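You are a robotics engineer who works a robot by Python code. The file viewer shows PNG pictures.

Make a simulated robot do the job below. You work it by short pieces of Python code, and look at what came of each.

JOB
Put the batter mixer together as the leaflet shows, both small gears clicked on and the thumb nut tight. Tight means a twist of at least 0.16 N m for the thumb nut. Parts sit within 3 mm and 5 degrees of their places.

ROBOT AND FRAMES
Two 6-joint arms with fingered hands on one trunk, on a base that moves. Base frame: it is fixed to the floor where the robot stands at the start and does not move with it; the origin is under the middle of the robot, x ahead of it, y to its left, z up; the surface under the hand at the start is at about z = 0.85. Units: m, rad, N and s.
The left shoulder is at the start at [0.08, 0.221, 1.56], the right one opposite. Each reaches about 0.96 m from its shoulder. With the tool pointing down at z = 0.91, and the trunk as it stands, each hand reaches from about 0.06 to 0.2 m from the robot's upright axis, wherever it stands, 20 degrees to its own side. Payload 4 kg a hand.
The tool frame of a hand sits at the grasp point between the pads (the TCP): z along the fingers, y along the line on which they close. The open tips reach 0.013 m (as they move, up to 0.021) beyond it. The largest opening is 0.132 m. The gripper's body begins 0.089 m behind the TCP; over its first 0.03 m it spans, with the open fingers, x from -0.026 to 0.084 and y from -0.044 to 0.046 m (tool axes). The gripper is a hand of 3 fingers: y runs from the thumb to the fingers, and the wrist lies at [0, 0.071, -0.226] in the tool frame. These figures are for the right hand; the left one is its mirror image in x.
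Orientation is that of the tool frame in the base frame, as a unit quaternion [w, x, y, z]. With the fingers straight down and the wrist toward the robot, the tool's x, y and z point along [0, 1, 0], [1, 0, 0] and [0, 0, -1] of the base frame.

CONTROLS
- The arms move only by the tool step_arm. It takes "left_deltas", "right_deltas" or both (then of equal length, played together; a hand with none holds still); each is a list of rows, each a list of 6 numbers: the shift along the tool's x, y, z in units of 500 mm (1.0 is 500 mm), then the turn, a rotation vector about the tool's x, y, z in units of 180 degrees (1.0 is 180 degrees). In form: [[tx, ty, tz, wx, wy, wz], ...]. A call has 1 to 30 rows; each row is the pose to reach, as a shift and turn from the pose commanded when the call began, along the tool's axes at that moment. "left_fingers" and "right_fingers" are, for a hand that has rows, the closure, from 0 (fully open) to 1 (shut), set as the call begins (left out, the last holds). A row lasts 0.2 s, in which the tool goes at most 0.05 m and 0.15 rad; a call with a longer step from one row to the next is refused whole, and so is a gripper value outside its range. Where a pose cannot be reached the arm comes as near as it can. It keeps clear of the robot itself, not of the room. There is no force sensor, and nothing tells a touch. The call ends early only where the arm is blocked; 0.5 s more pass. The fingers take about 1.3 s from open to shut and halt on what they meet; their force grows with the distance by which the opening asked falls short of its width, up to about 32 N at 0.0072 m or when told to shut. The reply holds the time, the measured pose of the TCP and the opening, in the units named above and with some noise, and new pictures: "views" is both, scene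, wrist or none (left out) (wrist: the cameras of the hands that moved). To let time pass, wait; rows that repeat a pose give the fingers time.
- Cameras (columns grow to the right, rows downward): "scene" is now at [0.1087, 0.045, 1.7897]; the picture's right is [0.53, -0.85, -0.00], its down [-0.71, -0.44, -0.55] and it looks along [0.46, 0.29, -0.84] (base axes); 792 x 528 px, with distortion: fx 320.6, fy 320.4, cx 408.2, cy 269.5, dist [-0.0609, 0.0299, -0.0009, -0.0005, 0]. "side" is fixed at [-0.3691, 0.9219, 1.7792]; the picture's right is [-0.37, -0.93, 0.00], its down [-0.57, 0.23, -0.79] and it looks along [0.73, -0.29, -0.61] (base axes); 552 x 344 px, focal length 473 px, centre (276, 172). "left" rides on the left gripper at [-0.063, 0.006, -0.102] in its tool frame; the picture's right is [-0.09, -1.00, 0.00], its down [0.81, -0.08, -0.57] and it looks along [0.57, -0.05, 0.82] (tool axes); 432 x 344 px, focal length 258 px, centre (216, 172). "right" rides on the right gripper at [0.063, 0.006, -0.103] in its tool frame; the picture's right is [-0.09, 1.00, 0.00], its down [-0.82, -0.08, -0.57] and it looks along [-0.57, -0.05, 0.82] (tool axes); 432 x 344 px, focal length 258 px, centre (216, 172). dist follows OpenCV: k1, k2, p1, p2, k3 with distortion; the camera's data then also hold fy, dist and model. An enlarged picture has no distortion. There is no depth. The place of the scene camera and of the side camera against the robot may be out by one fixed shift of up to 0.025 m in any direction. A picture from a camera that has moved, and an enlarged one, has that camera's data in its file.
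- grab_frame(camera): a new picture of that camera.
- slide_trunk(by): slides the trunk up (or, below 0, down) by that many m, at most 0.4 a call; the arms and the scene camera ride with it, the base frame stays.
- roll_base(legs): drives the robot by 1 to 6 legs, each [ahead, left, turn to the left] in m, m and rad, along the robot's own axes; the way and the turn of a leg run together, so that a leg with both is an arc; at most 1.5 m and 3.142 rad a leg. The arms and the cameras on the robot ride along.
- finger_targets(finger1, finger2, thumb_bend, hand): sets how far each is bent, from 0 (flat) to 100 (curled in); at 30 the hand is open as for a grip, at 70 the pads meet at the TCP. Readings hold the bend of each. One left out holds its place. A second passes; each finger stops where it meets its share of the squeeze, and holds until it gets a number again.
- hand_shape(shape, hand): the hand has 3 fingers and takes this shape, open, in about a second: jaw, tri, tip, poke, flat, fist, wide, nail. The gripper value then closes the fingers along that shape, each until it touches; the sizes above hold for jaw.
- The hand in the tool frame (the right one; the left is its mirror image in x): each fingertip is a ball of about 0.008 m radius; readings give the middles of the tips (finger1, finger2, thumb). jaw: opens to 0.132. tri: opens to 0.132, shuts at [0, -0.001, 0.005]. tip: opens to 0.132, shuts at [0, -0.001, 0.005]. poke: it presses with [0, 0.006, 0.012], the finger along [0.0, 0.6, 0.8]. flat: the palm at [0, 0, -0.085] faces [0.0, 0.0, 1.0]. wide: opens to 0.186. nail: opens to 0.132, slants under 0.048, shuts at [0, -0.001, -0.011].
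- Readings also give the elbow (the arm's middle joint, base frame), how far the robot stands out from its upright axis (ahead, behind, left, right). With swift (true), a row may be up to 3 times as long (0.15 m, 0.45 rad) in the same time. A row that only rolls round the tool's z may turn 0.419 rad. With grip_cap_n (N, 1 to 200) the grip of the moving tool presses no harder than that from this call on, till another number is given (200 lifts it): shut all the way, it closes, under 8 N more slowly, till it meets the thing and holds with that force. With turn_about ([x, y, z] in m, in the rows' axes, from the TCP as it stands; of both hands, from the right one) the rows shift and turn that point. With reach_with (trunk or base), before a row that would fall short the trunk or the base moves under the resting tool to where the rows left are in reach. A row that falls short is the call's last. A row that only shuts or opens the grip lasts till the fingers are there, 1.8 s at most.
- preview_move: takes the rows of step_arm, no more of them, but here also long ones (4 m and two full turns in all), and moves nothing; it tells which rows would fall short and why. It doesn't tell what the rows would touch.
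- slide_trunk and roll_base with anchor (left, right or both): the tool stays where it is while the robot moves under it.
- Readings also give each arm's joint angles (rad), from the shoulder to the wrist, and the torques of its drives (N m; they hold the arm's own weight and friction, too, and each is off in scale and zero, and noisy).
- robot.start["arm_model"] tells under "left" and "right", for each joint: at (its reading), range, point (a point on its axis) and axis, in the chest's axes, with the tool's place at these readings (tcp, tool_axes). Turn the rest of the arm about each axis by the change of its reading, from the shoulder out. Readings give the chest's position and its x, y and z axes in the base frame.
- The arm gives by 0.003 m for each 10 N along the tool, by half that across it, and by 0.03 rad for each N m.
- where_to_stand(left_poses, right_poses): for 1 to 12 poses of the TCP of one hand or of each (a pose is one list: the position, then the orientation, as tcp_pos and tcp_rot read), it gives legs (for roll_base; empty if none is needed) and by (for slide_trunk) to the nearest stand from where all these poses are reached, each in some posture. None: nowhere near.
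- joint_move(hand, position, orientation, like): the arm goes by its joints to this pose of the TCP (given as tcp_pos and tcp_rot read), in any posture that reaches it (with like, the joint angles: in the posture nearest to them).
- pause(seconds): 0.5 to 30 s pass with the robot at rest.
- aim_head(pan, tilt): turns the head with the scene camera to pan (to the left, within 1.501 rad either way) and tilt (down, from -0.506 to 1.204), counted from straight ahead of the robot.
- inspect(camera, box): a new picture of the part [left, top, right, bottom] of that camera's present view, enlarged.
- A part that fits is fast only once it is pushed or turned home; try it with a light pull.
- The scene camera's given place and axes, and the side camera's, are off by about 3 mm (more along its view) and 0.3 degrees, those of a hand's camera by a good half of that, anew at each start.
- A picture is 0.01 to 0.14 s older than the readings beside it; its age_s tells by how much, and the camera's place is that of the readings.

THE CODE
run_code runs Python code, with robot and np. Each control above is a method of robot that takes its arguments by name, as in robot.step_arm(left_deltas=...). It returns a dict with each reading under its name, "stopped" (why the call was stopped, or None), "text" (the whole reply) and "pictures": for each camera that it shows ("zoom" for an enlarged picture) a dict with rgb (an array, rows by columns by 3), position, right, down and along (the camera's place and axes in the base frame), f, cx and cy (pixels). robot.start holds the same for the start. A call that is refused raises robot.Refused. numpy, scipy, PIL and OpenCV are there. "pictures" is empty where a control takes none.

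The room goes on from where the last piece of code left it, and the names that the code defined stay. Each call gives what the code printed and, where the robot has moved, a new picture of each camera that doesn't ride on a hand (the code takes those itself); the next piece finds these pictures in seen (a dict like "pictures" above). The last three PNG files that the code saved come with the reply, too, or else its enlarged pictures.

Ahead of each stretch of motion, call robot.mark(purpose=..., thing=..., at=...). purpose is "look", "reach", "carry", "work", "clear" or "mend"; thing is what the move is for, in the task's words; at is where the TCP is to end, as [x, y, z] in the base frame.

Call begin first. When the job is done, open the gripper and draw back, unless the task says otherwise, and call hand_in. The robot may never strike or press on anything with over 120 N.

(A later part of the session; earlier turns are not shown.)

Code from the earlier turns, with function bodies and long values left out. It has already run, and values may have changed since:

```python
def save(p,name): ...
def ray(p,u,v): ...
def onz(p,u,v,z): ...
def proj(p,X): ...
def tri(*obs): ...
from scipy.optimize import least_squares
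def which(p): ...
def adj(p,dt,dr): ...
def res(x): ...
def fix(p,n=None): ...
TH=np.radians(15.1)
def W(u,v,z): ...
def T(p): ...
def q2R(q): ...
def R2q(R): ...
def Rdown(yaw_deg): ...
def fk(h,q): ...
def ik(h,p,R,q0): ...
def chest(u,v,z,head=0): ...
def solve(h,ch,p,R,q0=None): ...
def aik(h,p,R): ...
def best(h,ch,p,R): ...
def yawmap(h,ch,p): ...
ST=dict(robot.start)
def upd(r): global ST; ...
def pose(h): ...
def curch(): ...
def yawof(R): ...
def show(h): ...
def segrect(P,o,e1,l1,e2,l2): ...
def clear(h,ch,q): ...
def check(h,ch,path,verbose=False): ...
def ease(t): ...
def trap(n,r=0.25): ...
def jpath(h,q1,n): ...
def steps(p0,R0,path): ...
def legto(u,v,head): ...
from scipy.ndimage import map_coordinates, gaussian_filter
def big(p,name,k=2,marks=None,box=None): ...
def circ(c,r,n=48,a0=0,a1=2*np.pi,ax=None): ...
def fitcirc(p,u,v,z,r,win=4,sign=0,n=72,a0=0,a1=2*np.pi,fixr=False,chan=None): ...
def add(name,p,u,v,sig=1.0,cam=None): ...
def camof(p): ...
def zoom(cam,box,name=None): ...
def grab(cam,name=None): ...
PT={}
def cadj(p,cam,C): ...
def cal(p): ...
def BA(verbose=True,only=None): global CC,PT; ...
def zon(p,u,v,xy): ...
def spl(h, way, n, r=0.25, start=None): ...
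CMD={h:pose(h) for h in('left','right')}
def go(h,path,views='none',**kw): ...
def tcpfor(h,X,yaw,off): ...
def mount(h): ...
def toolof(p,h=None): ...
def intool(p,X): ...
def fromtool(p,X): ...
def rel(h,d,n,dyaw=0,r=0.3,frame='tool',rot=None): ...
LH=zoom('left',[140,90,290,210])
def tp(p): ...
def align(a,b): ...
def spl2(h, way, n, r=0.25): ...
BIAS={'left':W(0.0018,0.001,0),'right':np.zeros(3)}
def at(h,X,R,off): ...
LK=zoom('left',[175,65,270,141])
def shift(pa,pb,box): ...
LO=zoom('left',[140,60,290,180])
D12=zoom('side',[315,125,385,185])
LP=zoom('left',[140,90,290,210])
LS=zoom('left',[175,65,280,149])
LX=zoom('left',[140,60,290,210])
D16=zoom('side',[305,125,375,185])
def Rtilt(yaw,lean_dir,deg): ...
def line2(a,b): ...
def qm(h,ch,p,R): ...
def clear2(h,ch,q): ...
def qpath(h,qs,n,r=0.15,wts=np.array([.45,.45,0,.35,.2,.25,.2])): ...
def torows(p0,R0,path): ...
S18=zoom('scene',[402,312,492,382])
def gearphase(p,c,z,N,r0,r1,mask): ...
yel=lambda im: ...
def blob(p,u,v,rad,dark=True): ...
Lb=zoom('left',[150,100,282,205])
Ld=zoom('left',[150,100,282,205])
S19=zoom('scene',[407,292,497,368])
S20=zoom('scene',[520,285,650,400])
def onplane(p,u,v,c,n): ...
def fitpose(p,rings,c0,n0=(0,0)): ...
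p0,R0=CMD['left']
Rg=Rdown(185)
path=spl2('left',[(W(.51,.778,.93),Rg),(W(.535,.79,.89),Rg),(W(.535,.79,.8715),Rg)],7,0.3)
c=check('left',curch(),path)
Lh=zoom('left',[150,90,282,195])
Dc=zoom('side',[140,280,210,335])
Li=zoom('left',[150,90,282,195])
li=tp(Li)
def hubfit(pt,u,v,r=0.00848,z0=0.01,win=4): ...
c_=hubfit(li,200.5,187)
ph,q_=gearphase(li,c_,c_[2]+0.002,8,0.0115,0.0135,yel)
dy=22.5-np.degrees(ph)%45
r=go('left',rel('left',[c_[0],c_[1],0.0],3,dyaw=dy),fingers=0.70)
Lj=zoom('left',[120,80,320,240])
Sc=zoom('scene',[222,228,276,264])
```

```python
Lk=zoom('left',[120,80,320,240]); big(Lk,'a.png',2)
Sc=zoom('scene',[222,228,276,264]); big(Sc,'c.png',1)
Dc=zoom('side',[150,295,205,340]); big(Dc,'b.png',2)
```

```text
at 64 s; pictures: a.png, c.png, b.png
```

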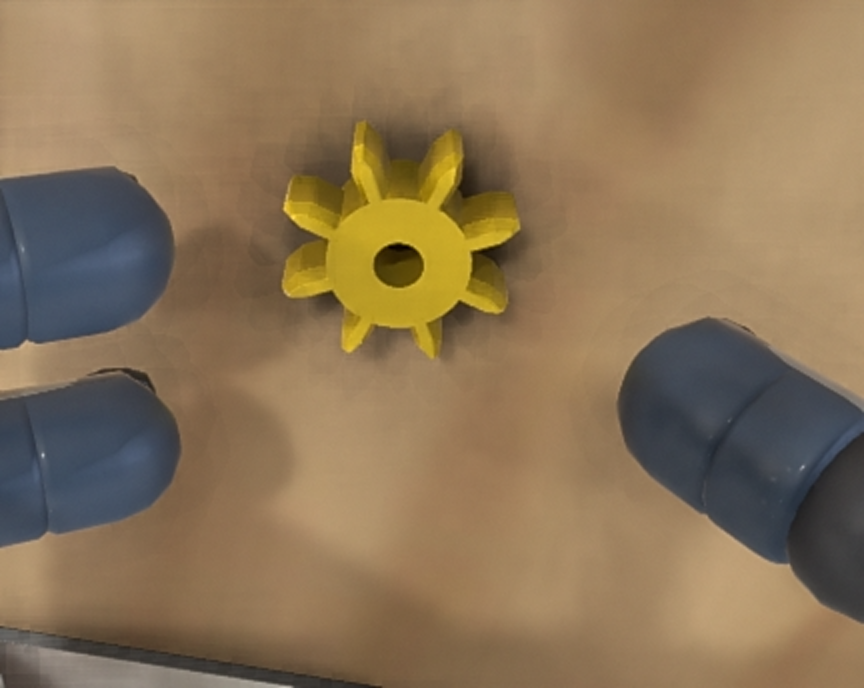

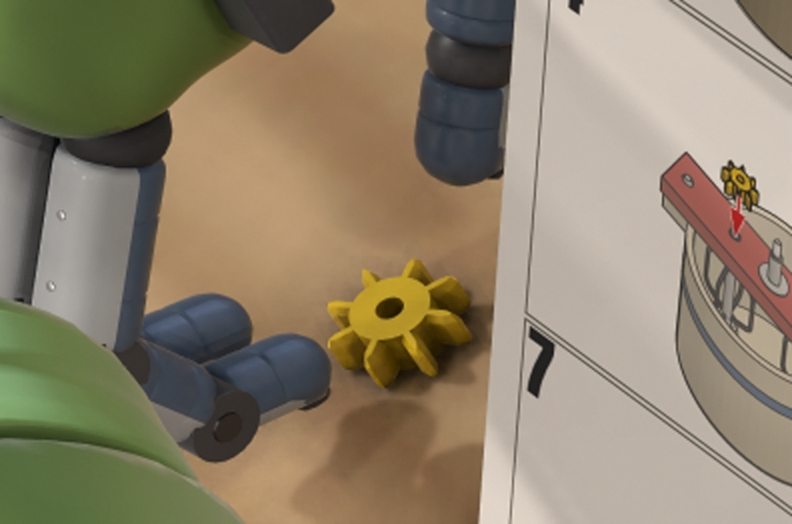

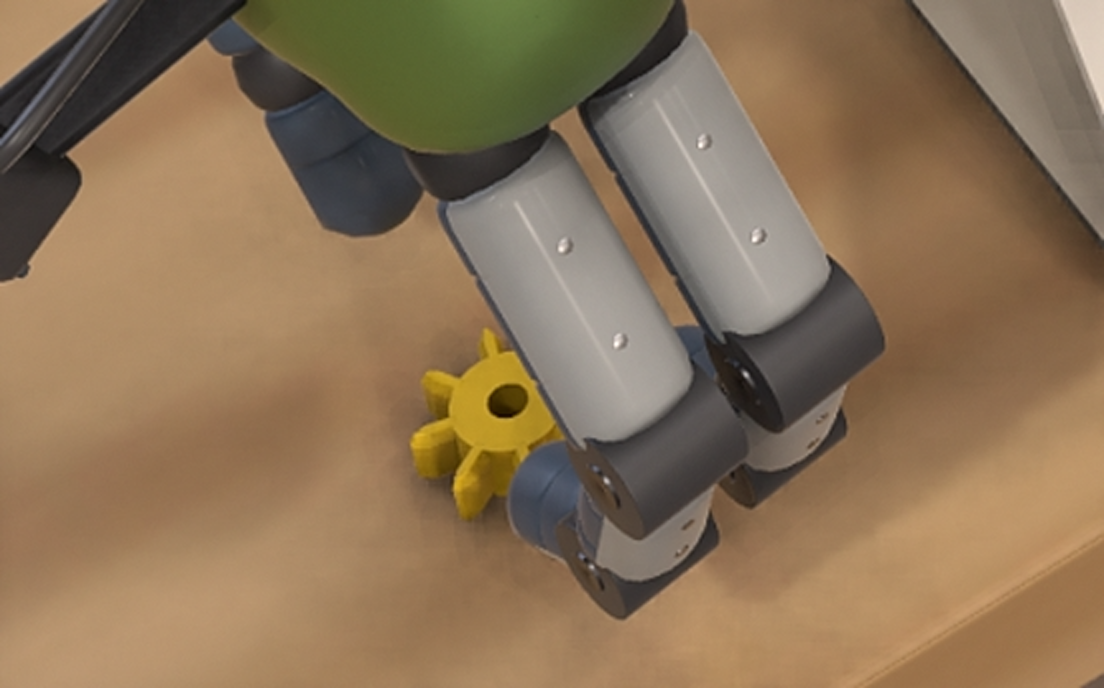

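```python
print('first try, gear top in tool',hubfit(tp(Lb),204,169,z0=0.003),hubfit(tp(Ld),203,173,z0=0.003))
c_=hubfit(tp(Lk),199.5,132); print(c_)
r=go('left',rel('left',[c_[0],c_[1]+0.0005,0.0175],5),fingers=0.76); print(r['left_fingertips'],r['left_bend'],r['left_joint torques'])
Ll=zoom('left',[130,100,302,237]); big(Ll,'a.png',2)
Sc=zoom('scene',[222,228,276,264]); big(Sc,'c.png',1)
```

```text
first try, gear top in tool [0.0005 0.0004 0.004 ] [0.0014 0.0006 0.0041]
[-0.0011  0.0007  0.0111]
left at [0.5344 0.792  0.8535] err mm [ 1.6  2.4 -0.5] rot err mrad [-1.3  1.5 -0.5] gap 0.0308 t 65.5
[[-0.0115, 0.0224, -0.0111], [0.0132, 0.0236, -0.0117], [-0.0003, -0.0246, -0.0118]] [66.0, 66.0, 48.0] [0.37, 16.3, -0.23, 7.23, 0.41, 0.05, -0.1]
at 65 s; pictures: scene, side, a.png, c.png
```

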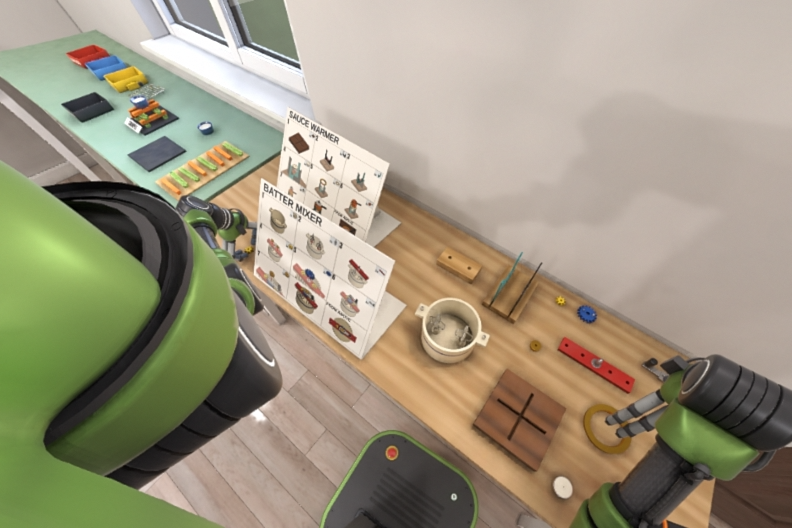

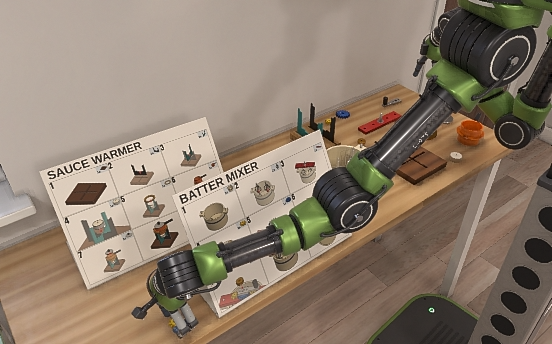

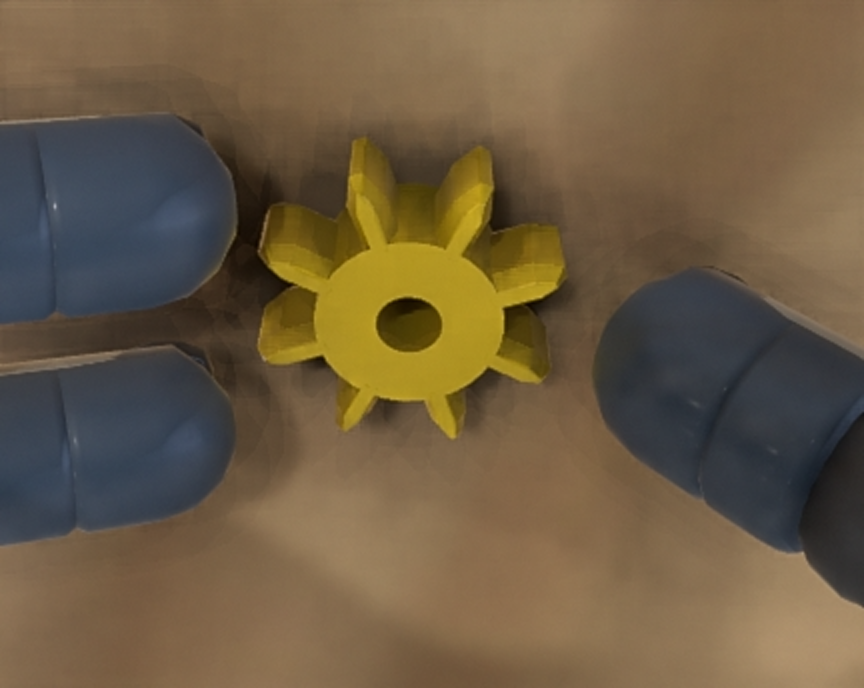

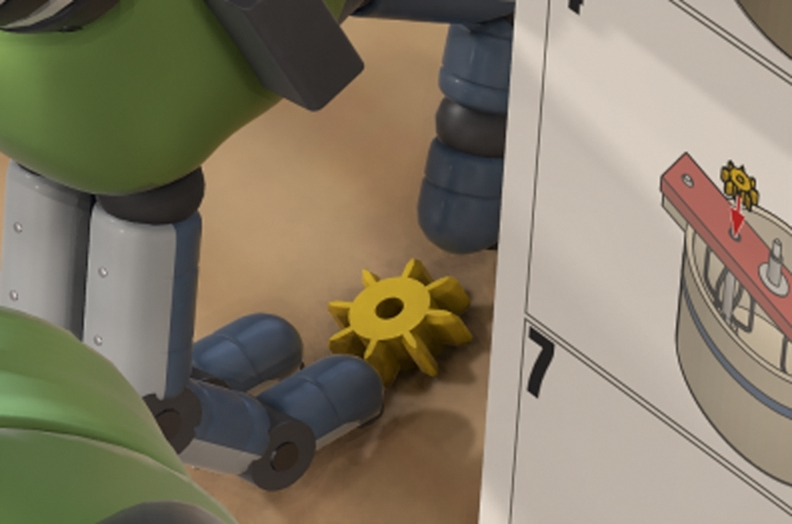

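```python
c_=hubfit(tp(Ll),204.5,161,z0=-0.007); print(c_)
r=go('left',rel('left',[c_[0],c_[1]+0.0003,0.0085],4)); print(r['left_fingertips'],r['left_bend'],r['left_joint torques'])
Lm=zoom('left',[130,100,302,237]); big(Lm,'a.png',2)
Sc=zoom('scene',[222,228,276,264]); big(Sc,'c.png',1)
print(hubfit(tp(Lm),*proj(tp(Lm),[0,0,-0.0145]),z0=-0.014,win=7))
```

```text
[ 0.0009  0.0007 -0.0065]
left at [0.5343 0.7903 0.8481] err mm [2.3 1.7 2.6] rot err mrad [ 4.  -4.5  2.3] gap 0.0313 t 66.4
[[-0.0115, 0.0224, -0.0111], [0.0132, 0.0236, -0.0117], [-0.0001, -0.0232, -0.012]] [66.0, 66.0, 48.0] [0.26, 14.39, -0.57, 4.78, -0.04, -0.34, -0.06]
[ 0.0002 -0.0002 -0.0125]
at 66 s; pictures: scene, side, a.png, c.png
```

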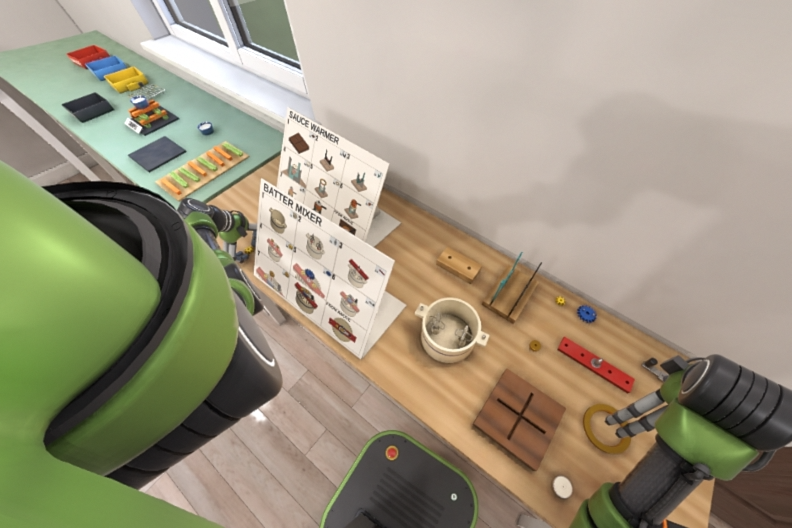

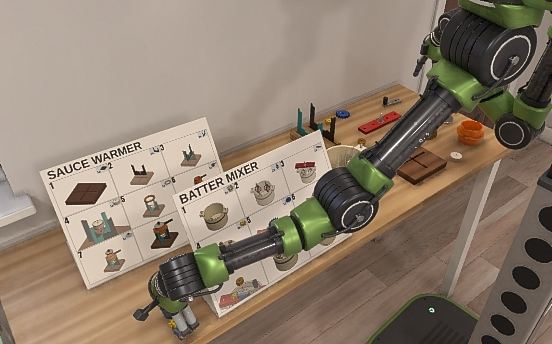

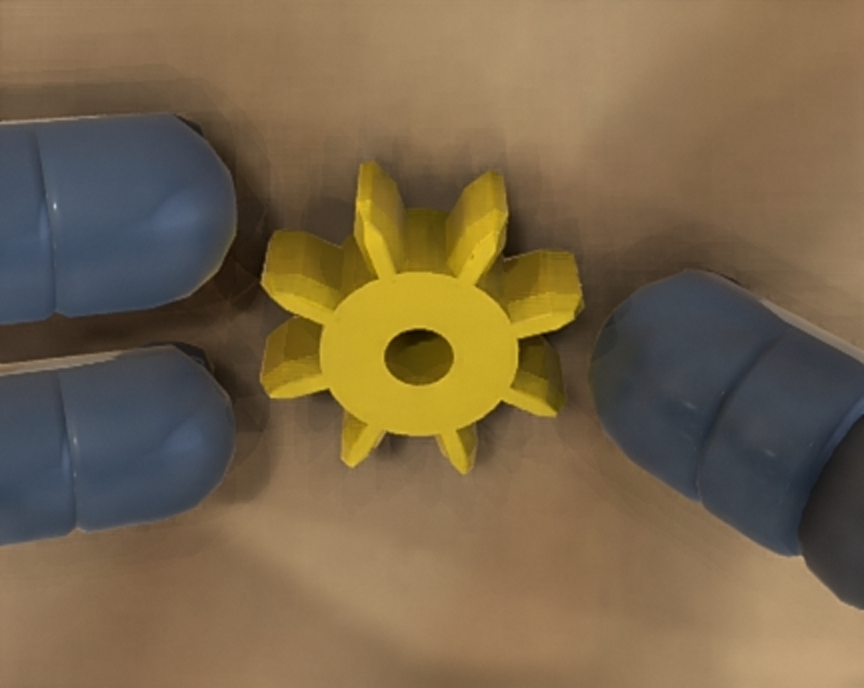

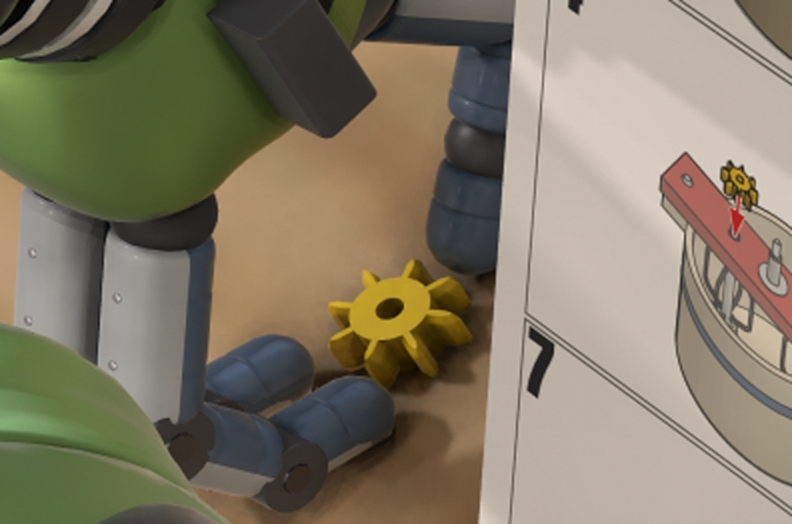

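```python
r=go('left',[CMD['left']]*3,fingers=1.0,grip_cap_n=5); print(r['left_fingertips'],r['left_bend'])
Ln=zoom('left',[130,100,302,237]); big(Ln,'a.png',2)
print(hubfit(tp(Ln),*proj(tp(Ln),[0,0,-0.0125]),z0=-0.0125,win=7))
```

```text
left at [0.535  0.7898 0.8468] err mm [3.  1.2 1.3] rot err mrad [ 4.  -4.5  2.3] gap 0.0211 t 67.6
[[-0.0122, 0.0167, -0.0109], [0.0115, 0.0166, -0.0111], [0.0, -0.0193, -0.0127]] [70.0, 70.0, 48.0]
[ 0.0003  0.     -0.0133]
at 68 s; pictures: scene, side, a.png
```

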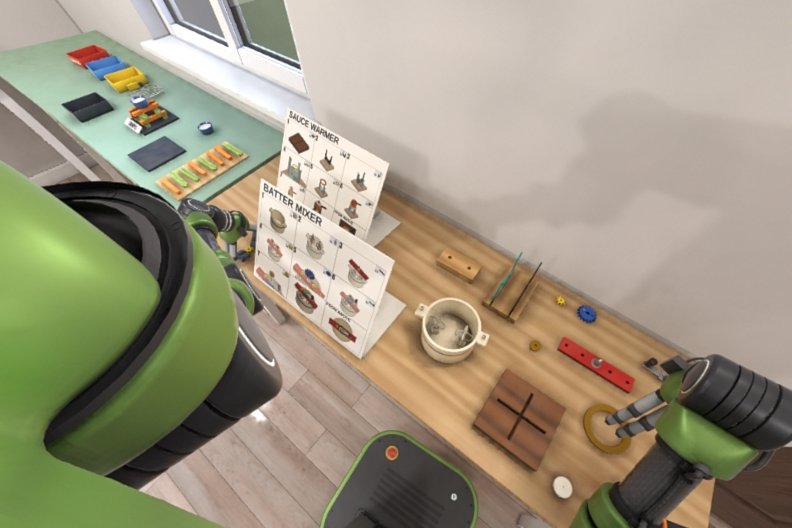

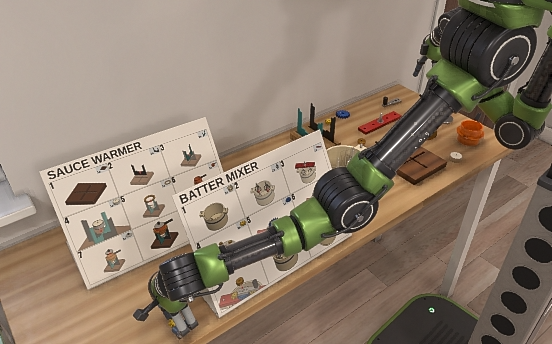

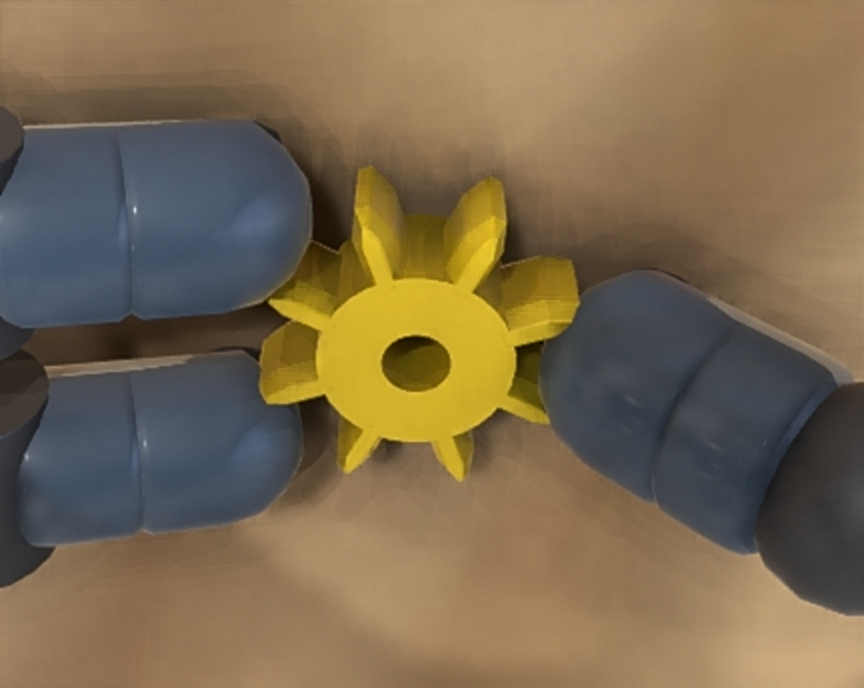

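```python
robot.mark(purpose='carry',thing='far small gear',at=W(.50,.76,.97).tolist())
p0,R0=CMD['left']
r=go('left',[(p0+[0,0,z],R0) for z in(0.005,0.013,0.021,0.029,0.035)]); print(r['left_fingertips'],r['left_bend'])
Lo=zoom('left',[130,100,302,237]); big(Lo,'a.png',2)
def ringpts(p,c,n,r,win=5,sign=-1,N=60,chan=(0.3,0.7,0)):
    g=gaussian_filter(np.asarray(p['rgb']).astype(float)@np.array(chan),0.8)
    P=proj(p,circ(c,r,N,ax=n)); Q=proj(p,circ(c,r*1.02,N,ax=n)); Nn=Q-P; Nn/=np.linalg.norm(Nn,axis=1)[:,None]
    t=np.arange(-win,win+.01,.25); S=P[:,None,:]+t[None,:,None]*Nn[:,None,:]
    I=map_coordinates(g,[S[...,1]-.5,S[...,0]-.5],order=1,mode='nearest'); G=np.gradient(I,axis=1); G=np.abs(G) if sign==0 else G*sign
    j=G.argmax(1); ok=G.max(1)>0.35*np.median(G.max(1)); return S[np.arange(N),j][ok]
def ringpose(pt,c,rings,n=np.array([0,0,1.]),wins=(7,4,2.5,2)):
    c=np.array(c,float)
    for w in wins:
        R_=[(r,ringpts(pt,c,n,r,w,sg)) for r,sg in rings]
        def nrm(x): m=np.array([x[3],x[4],1.]); return m/np.linalg.norm(m)
        def f(x): return np.concatenate([[np.linalg.norm(onplane(pt,u,v,x[:3],nrm(x))-x[:3])-r for u,v in pts] for r,pts in R_])*1e4
        s=least_squares(f,list(c)+[n[0]/n[2],n[1]/n[2]],x_scale=[1e-3]*3+[.02]*2,loss='cauchy',f_scale=0.7); c=s.x[:3]; n=nrm(s.x)
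    return c,n,round(s.cost,1)
GR=[(0.00848,-1),(0.00302,1)]
print(ringpose(tp(Ln),[0.0003,0,-0.0133],GR)); print(ringpose(tp(Lo),[0.0003,0,-0.0133],GR))
```

```text
left at [0.5325 0.789  0.8803] err mm [ 0.6  0.5 -0.2] rot err mrad [-0.2 -2.8  2.3] gap 0.0198 t 69.1
[[-0.0122, 0.0167, -0.0109], [0.0115, 0.0166, -0.0111], [-0.0002, -0.0196, -0.0119]] [70.0, 70.0, 48.0]
(array([ 0.0007,  0.    , -0.0128]), array([0.0049, 0.0026, 1.    ]), np.float64(16.3))
(array([ 0.0007,  0.0003, -0.0125]), array([0.0037, 0.0191, 0.9998]), np.float64(14.2))
at 69 s; pictures: scene, side, a.png
```

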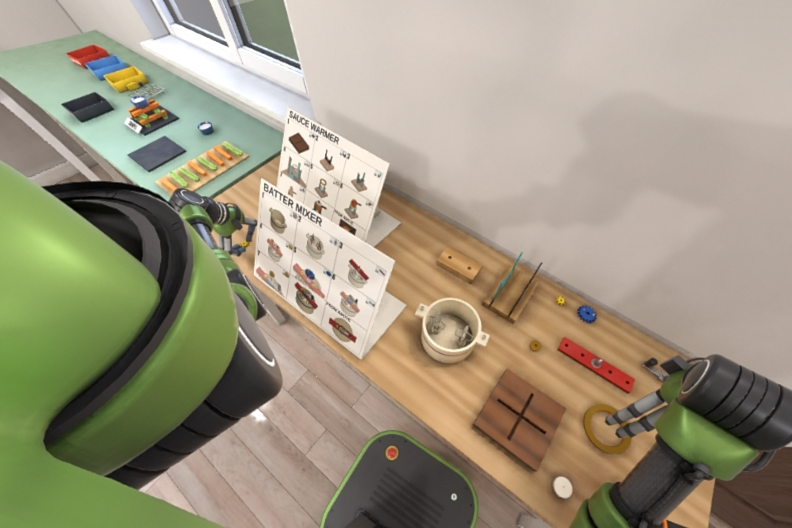

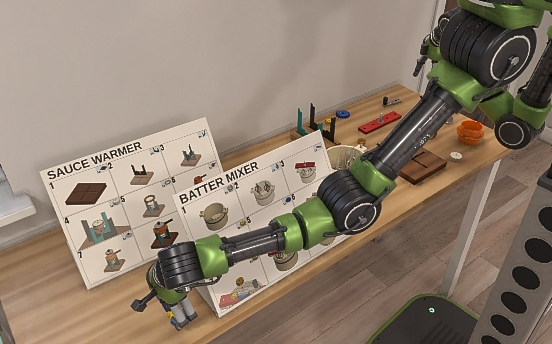

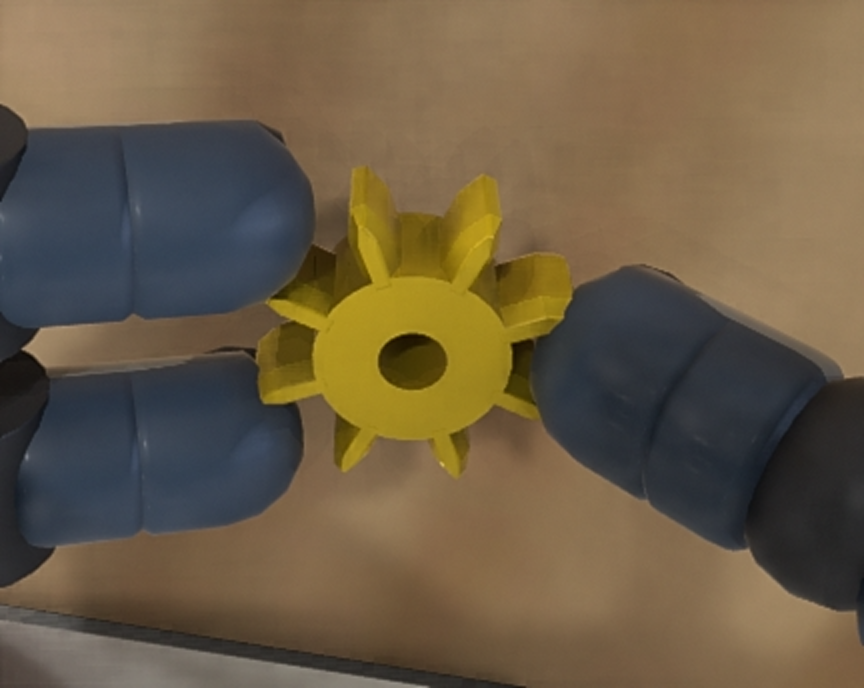

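```python
p0,R0=CMD['left']
path=spl2('left',[(W(.49,.765,.975),Rdown(195))],7,0.3); c=check('left',curch(),path); print(steps(p0,R0,path),c)
assert c[0]>0.1 and c[1]['leaf']>0.015
r=go('left',path); print(r['left_fingertips'])
Lp=zoom('left',[130,100,302,237]); big(Lp,'a.png',2)
print(ringpose(tp(Lp),[0.0007,0.0003,-0.0125],GR)); print(shift(Lo,Lp,[160,145,250,215]))
```

```text
(np.float64(0.02029815902685104), 0.02139077755455927) (np.float64(0.461), {'leaf': 0.042, 'leaf2': 0.152, 'wall': 0.405})
left at [0.4903 0.766  0.9736] err mm [ 0.3  1.  -1.4] rot err mrad [-2.8 -2.8  2.7] gap 0.0198 t 70.8
[[-0.0122, 0.0167, -0.0109], [0.0115, 0.0166, -0.0111], [-0.0002, -0.0196, -0.0119]]
(array([ 0.0006,  0.0003, -0.0125]), array([0.0025, 0.026 , 0.9997]), np.float64(15.2))
[-0.05 -0.1   0.98]
at 71 s; pictures: scene, side, a.png
```

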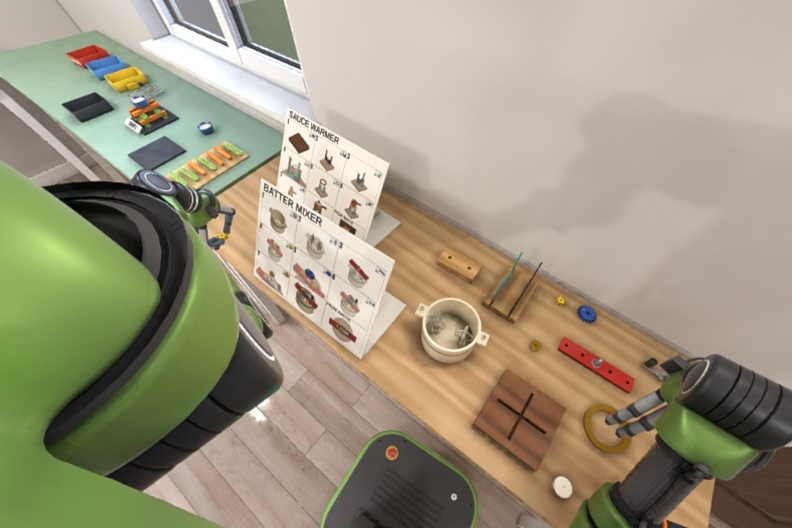

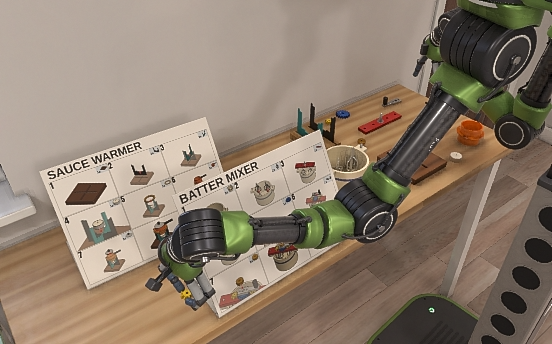

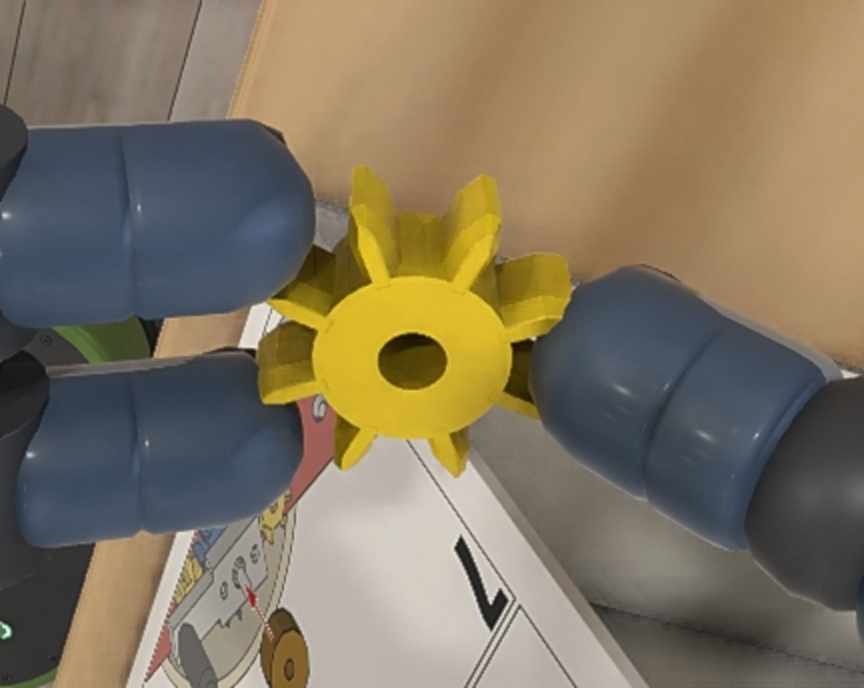

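```python
x0,y0,h0=ST['robot x, y, heading']; qL=np.array(ST['left_joint angles']); t0=T([x0,y0,0]); hd0=np.degrees(h0-TH)
cl=[clear2('left',chest(t0[0]+(0.25-t0[0])*s,t0[1]+(-0.19-t0[1])*s,1.43,hd0+(15-hd0)*s),qL) for s in np.linspace(0,1,11)]
print({k:round(min(c[k] for c in cl),3) for k in cl[0]})
assert min(c['leaf'] for c in cl)>0.02 and min(c['tips'] for c in cl)>0.01
robot.mark(purpose='reach',thing='red bridge',at=W(.837,-.196,.864).tolist())
leg=legto(0.25,-0.19,15); print(leg)
r=upd(robot.roll_base(legs=[leg])); print(r['robot x, y, heading'],r['chest position']); show('left'); show('right')
Lq=zoom('left',[130,100,302,237]); print(ringpose(tp(Lq),[0.0007,0.0003,-0.0125],GR)); print(shift(Lo,Lq,[160,145,250,215]))
R2=grab('right'); big(R2,'a.png',2)
```

```text
{'leaf': 0.057, 'leaf2': 0.239, 'wall': 0.453, 'tips': 0.051}
[-0.029347941108790927, -0.16789207339552698, 0.16634410485029316]
[0.2931, -0.117, 0.511] [0.29, -0.1161, 1.4328]
left T [0.3651 0.6217 0.9748] yaw 204.08 z-axis [ 0.0046 -0.0039 -1.    ] gap 0.0197 q [ 1.27  0.51  0.    1.41  0.61 -1.55  2.15]
right T [ 0.7325 -0.3304  1.0586] yaw 167.65 z-axis [ 0.0017  0.001  -1.    ] gap 0.1319 q [ 0.02 -0.02  0.    2.43 -0.29 -1.75 -2.84]
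(array([ 0.0005,  0.0004, -0.0127]), array([0.004 , 0.0248, 0.9997]), np.float64(17.2))
[-0.02 -0.15  0.98]
at 73 s; pictures: scene, side, a.png
```

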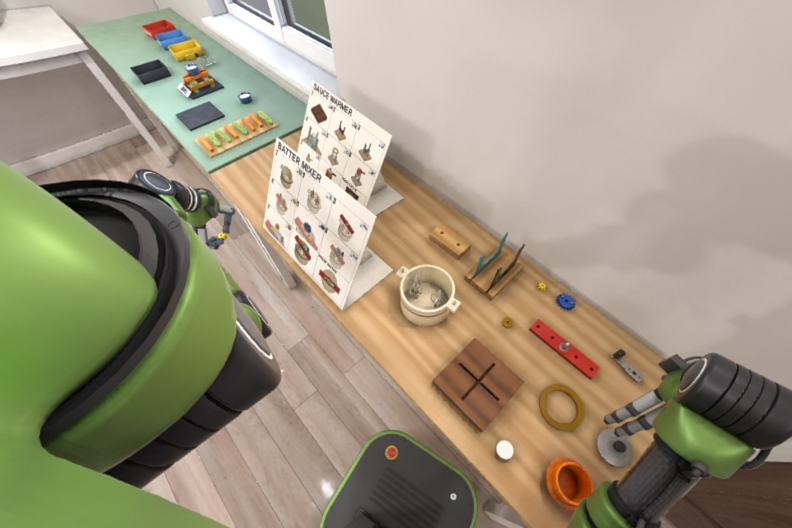

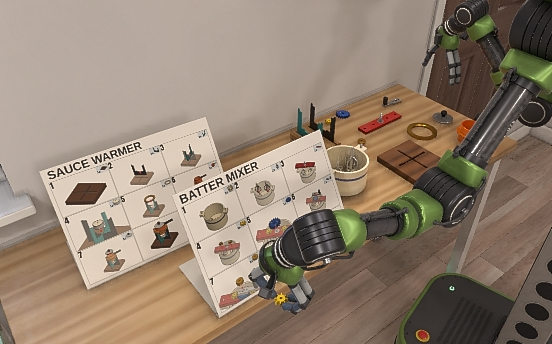

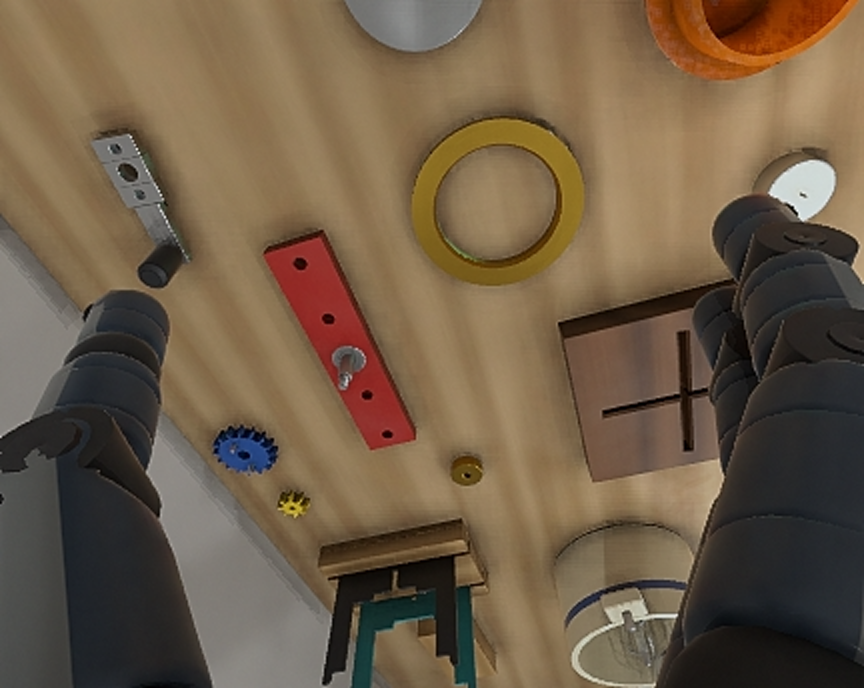

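```python
Ra=zoom('right',[100,105,250,235]); big(Ra,'a.png',2)
Rb=zoom('right',[25,55,125,150]); big(Rb,'b.png',2)
Rc_=zoom('right',[95,200,175,264]); big(Rc_,'c.png',2)
Rd=zoom('right',[265,265,365,344]); Re=zoom('right',[197,207,269,264])
S21=zoom('scene',[495,270,655,390]); S22=zoom('scene',[385,258,475,328])
```

```text
at 73 s; pictures: a.png, b.png, c.png
```

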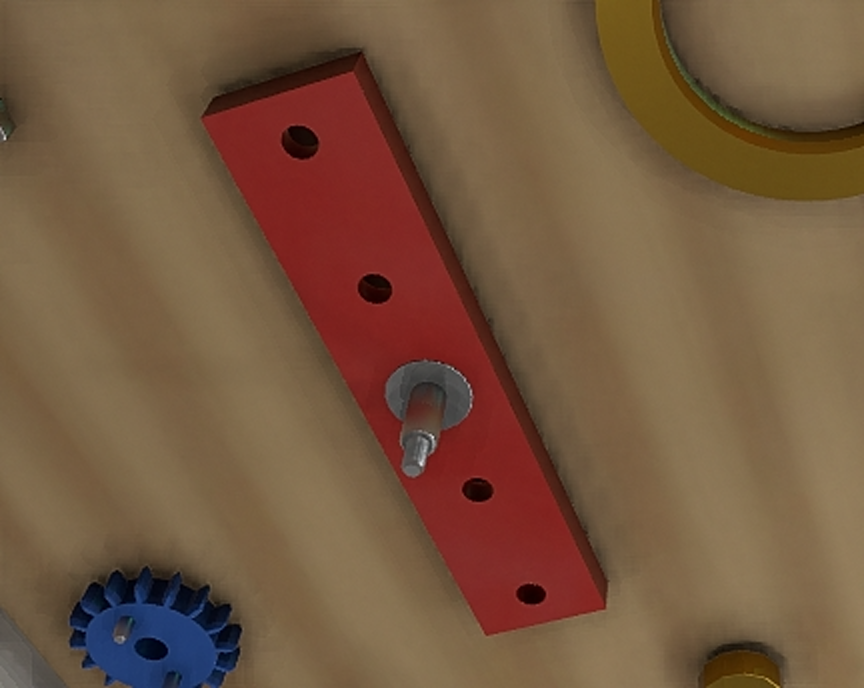

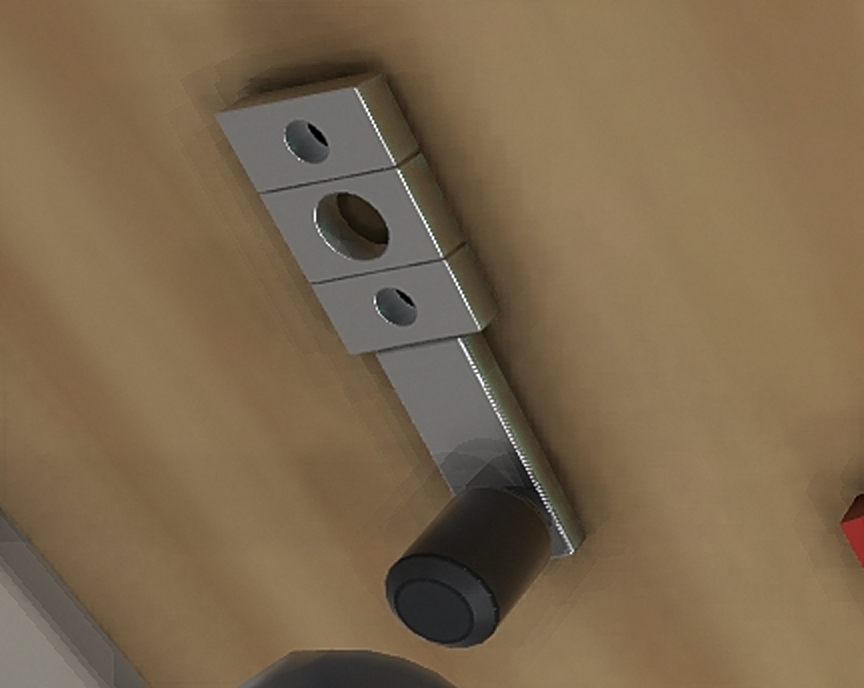

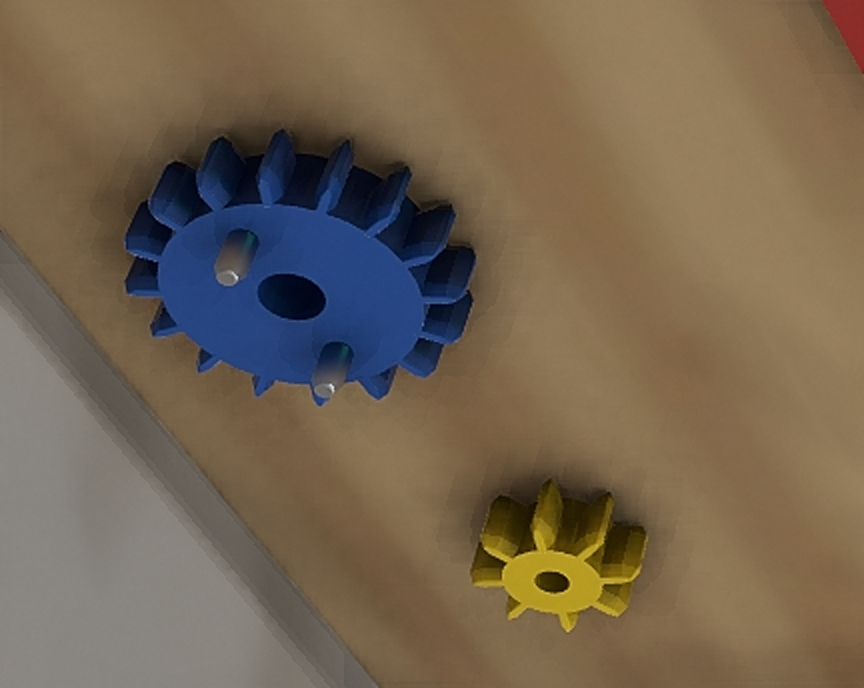

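```python
big(S21,'a.png',1); big(S22,'b.png',1); big(Rd,'c.png',2)
```

```text
at 73 s; pictures: a.png, b.png, c.png
```

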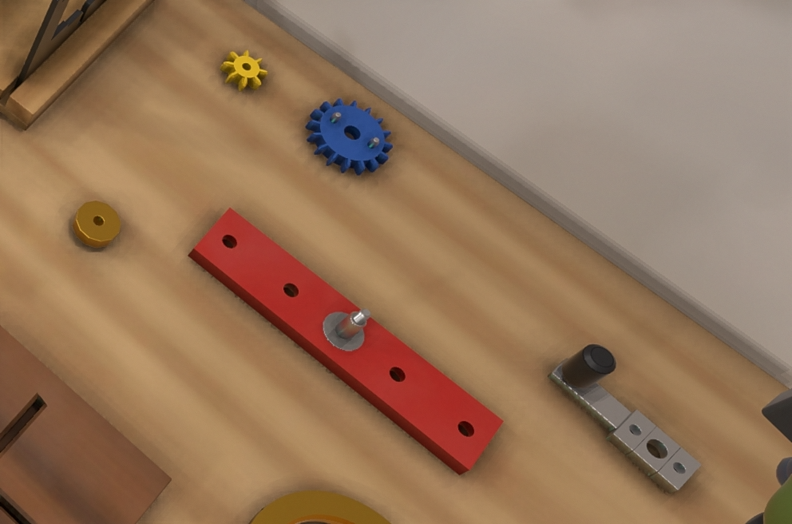

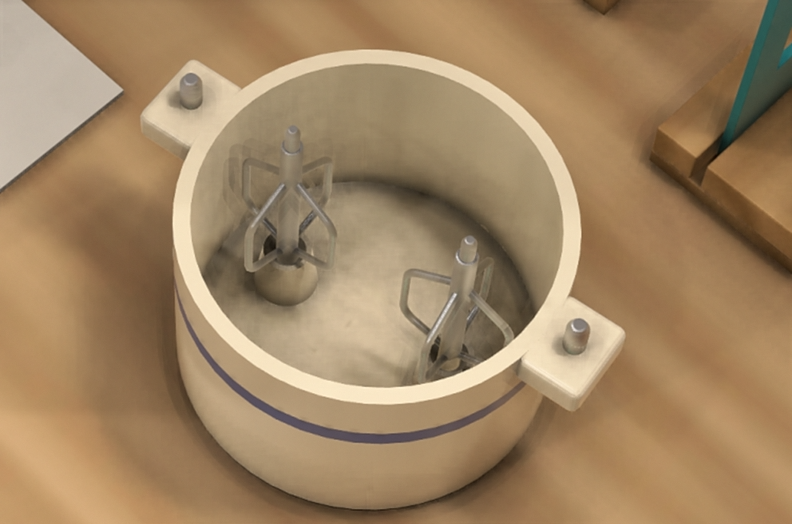

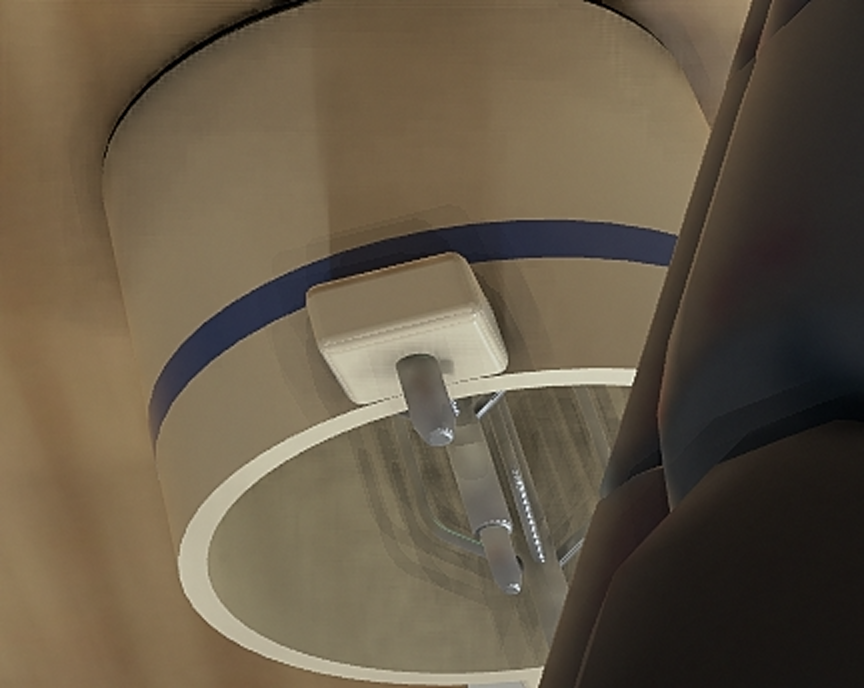

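```python
for n,p,u,v,sg in [('h4',Ra,300/2,142/2,.5),('h3',Ra,375/2,288.5/2,.5),('h2',Ra,478/2,489.5/2,.5),('h1',Ra,531/2,594/2,.5),('post',Ra,412/2,470/2,.7),('washer',Ra,429/2,395/2,.7),
 ('ch2',Rb,307/2,141.5/2,.6),('ch0',Rb,352/2,226/2,.6),('ch1',Rb,395.5/2,306/2,.6),('knob',Rb,434/2,609/2,1.5),
 ('blue',Rc_,292/2,296/2,.6),('bluepin2',Rc_,228/2,278/2,1),('bluepin1',Rc_,324/2,391/2,1),('gearA',Rc_,552/2,581.5/2,.6),('pinR',Rd,440/2,437/2,1),('tR',Rd,512/2,588/2,1),
 ('h1',S21,229.5,241.5,.7),('h2',S21,291,290,.7),('h3',S21,397.5,374.5,.7),('h4',S21,466,428.5,.7),('post',S21,365,313,1),('nut',S21,98.5,221,.7),('gearA',S21,246.5,66.5,.7),('blue',S21,352,132.5,.7),('bluepin1',S21,338,115,1),('bluepin2',S21,376,140.5,1),('ch1',S21,635,429.5,.7),('ch0',S21,657,448.5,.7),('ch2',S21,679.5,468,.7),('knob',S21,599,358,1),
 ('pinL',S22,190,78,1),('pinR',S22,579.5,324.5,1),('tL',S22,293,130,1),('tR',S22,470,240.5,1),
 ('pinL',S19,188,101,1),('pinR',S19,615,302,1),('tL',S19,304,145,1),('tR',S19,497,234,1),
 ('pinL',S18,194.5,117,1),('pinR',S18,596,315,1),('tL',S18,304,161,1),('tR',S18,488,245,1),
 ('tR',D12,588/2,256/2,1),('tL',D16,535/2,375/2,1),('tL',LX,395/2,424/2,1),('pinR',D12,684/2,213/2,1),('pinL',LX,799/2,30/2,1),('nut',D12,686/2,177/2,.7),
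 ('h1',S20,307.5,269.5,.7),('h2',S20,381.5,314.5,.7),('h3',S20,509,392,.7),('h4',S20,591,442,.7),('nut',S20,168.5,268,.7),('gearA',S20,281,68.5,.7),('blue',S20,403.5,126.5,.7)]:
    add(n,p,u,v,sg)
add('b1',LH,427/2,412/2,.6); add('b2',LO,429/2,342/2,.6); add('b2',LP,376/2,395/2,.6); add('sR',LK,420.5/2,157/2,1); add('sL',LS,425.5/2,250/2,1)
KS=[0.0008,0.0018]
K,keys=BA()
print('tL-sL',T(PT['tL']-PT['sL']),'tR-sR',T(PT['tR']-PT['sR']))
ra=cal(Ra); zb=PT['h2'][2]
cs=np.array([T(onz(ra,u/2,v/2,zb)) for u,v in[(203,120),(356,70),(606,608),(486,635)]]); print(cs)
print('thickness',zb-zon(ra,362/2,52/2,onz(ra,356/2,70/2,zb))[2], 'hole dia',2*fitcirc(ra,187.5,144,zb,0.004,win=3)[2],2*fitcirc(ra,150,71,zb,0.004,win=3)[2])
```

```text
cost 50.2 n 144 sh [ 0.013   0.0042 -0.0121]
[[-0.3744  0.0071  3.4876  0.0251  2.2105 -2.8696]
 [ 0.9046 -0.8896  1.4069 -0.1416  1.1031  3.5308]
 [ 1.2629  0.2125  0.4874 -1.3003  0.444  -0.0485]
 [ 0.9238 -0.1236  0.6135 -0.5552  0.946  -2.9329]]
sd [[0.678  0.7304 1.2069 1.3865 1.5541 1.4893]
 [0.8209 0.8562 1.2329 1.726  1.7662 1.826 ]]
K rms [0.4584 0.5662 0.2388 0.4696 0.4186 0.6144]
gearA [0.9346 0.1979 0.8596] T [ 0.9539 -0.0524  0.8596] sd [0.7 0.5 1.4]
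blue [0.9612 0.1265 0.8597] T [ 0.961  -0.1282  0.8597] sd [0.8 0.6 1.4]
bluepin1 [0.9572 0.1398 0.8672] T [ 0.9605 -0.1144  0.8672] sd [0.8 0.6 1.4]
bluepin2 [0.9656 0.1141 0.867 ] T [ 0.962  -0.1414  0.867 ] sd [0.8 0.6 1.5]
nut [0.7745 0.1557 0.8625] T [ 0.7883 -0.0514  0.8625] sd [0.7 0.5 1.4]
h1 [0.8386 0.1062 0.8607] T [ 0.8373 -0.1159  0.8607] sd [0.6 0.5 1.4]
h2 [0.8501 0.0638 0.8607] T [ 0.8374 -0.1598  0.8607] sd [0.6 0.5 1.4]
h3 [ 0.8689 -0.0054  0.8607] T [ 0.8375 -0.2316  0.8607] sd [0.7 0.6 1.4]
h4 [ 0.8805 -0.0478  0.8607] T [ 0.8376 -0.2755  0.8607] sd [0.7 0.6 1.4]
post [0.8595 0.0294 0.8923] T [ 0.8375 -0.1955  0.8923] sd [0.7 0.6 1.4]
washer [0.8595 0.0292 0.861 ] T [ 0.8375 -0.1957  0.861 ] sd [0.7 0.6 1.5]
knob [ 0.9623 -0.0544  0.8861] T [ 0.9149 -0.3032  0.8861] sd [1.  0.7 1.6]
ch1 [ 0.9678 -0.0953  0.8581] T [ 0.9096 -0.3441  0.8581] sd [0.9 0.7 1.6]
ch0 [ 0.9696 -0.1086  0.8587] T [ 0.9078 -0.3574  0.8587] sd [1.  0.8 1.6]
ch2 [ 0.9711 -0.122   0.8596] T [ 0.9058 -0.3707  0.8596] sd [1.  0.8 1.6]
b1 [0.7734 0.4917 0.9584] T [0.8748 0.2732 0.9584] sd [0.7 0.7 1.3]
b2 [0.7905 0.4281 0.9584] T [0.8747 0.2073 0.9584] sd [0.6 0.6 1.3]
pinR [0.6469 0.2416 0.9523] T [0.6875 0.0648 0.9523] sd [0.6 0.5 1.3]
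wick [ 0.5816 -0.0834  0.866 ] T [ 0.5398 -0.232   0.866 ] sd [0.8 0.7 1.7]
handle [ 0.7124 -0.2785  0.9046] T [ 0.6152 -0.4545  0.9046] sd [1.6 1.6 2.6]
lidknob [ 0.7986 -0.1986  0.8809] T [ 0.7193 -0.3997  0.8809] sd [2.3 1.5 3.6]
ring [ 0.7548 -0.0767  0.8582] T [ 0.7088 -0.2707  0.8582] sd [2.1 1.4 2.7]
sR [0.6289 0.2815 0.8785] T [0.6805 0.108  0.8785] sd [0.6 0.6 1.4]
sL [0.5987 0.3473 0.8785] T [0.6685 0.1793 0.8785] sd [0.6 0.6 1.4]
pinL [0.5807 0.3873 0.9523] T [0.6615 0.2226 0.9523] sd [0.7 0.7 1.3]
tR [0.6291 0.2817 0.9615] T [0.6808 0.1081 0.9615] sd [0.6 0.6 1.4]
tL [0.5987 0.3468 0.9612] T [0.6684 0.1789 0.9612] sd [0.7 0.6 1.4]
outliers [('tR', 'scene', array([-1.4,  3. ]))]
tL-sL [-0.0001 -0.0005  0.0828] tR-sR [0.0003 0.0001 0.083 ]
[[ 0.8583 -0.2876  0.8607]
 [ 0.8181 -0.2882  0.8607]
 [ 0.8189 -0.103   0.8607]
 [ 0.8585 -0.103   0.8607]]
thickness 0.010215403175184434 hole dia 0.00887943974529852 0.008882701922782682
at 73 s; pictures: none, as the robot has not moved
```

```python
pr_,Rr=pose('right'); t_,R_=toolof(R2); CMD['right']=((pr_+t_)/2,Rdown((yawof(Rr)+yawof(R_))/2))
pl_,Rl=pose('left'); t_,R_=toolof(Lq); CMD['left']=((pl_+t_)/2,Rdown((yawof(Rl)+yawof(R_))/2)); BIAS['left']=np.zeros(3)
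bc=(PT['h1']+PT['h2']+PT['h3']+PT['h4'])/4; dv=T(PT['h1']-PT['h4']); by=np.degrees(np.arctan2(dv[1],dv[0]))+90; print(T(bc),by)
Rg=Rdown(by)
path=spl2('right',[(np.array([*bc[:2],0.945])+W(-0.006,-0.008,0),Rg),(np.array([*bc[:2],0.92]),Rg),(np.array([*bc[:2],0.884]),Rg)],12,0.25); c=check('right',curch(),path); print(steps(*CMD['right'],path),c)
assert c[0]>0.1
r=go('right',path,fingers=0.57); print(r['right_fingertips'])
R3=grab('right'); big(R3,'a.png',2,[proj(cal(R3),PT[n]) for n in('h1','h2','h3','h4','post','washer')]+[proj(tp(R3),t) for t in r['right_fingertips']])
Rf=zoom('right',[110,40,330,215]); big(Rf,'b.png',2,[proj(tp(Rf),t) for t in r['right_fingertips']])
```

```text
[ 0.8375 -0.1957  0.8607] 180.1126675665197
(np.float64(0.029003697053850898), 0.030152721134171494) (np.float64(0.173), {'leaf': 0.433, 'leaf2': 0.624, 'wall': 0.098})
right at [ 0.8373 -0.1975  0.8859] err mm [-0.2 -1.8  1.9] rot err mrad [ 1.6  1.2 -1.7] gap 0.0562 t 76.1
[[0.0125, 0.0361, 0.0049], [-0.0116, 0.0351, 0.0049], [0.0001, -0.0372, 0.0043]]
at 76 s; pictures: scene, side, a.png, b.png
```

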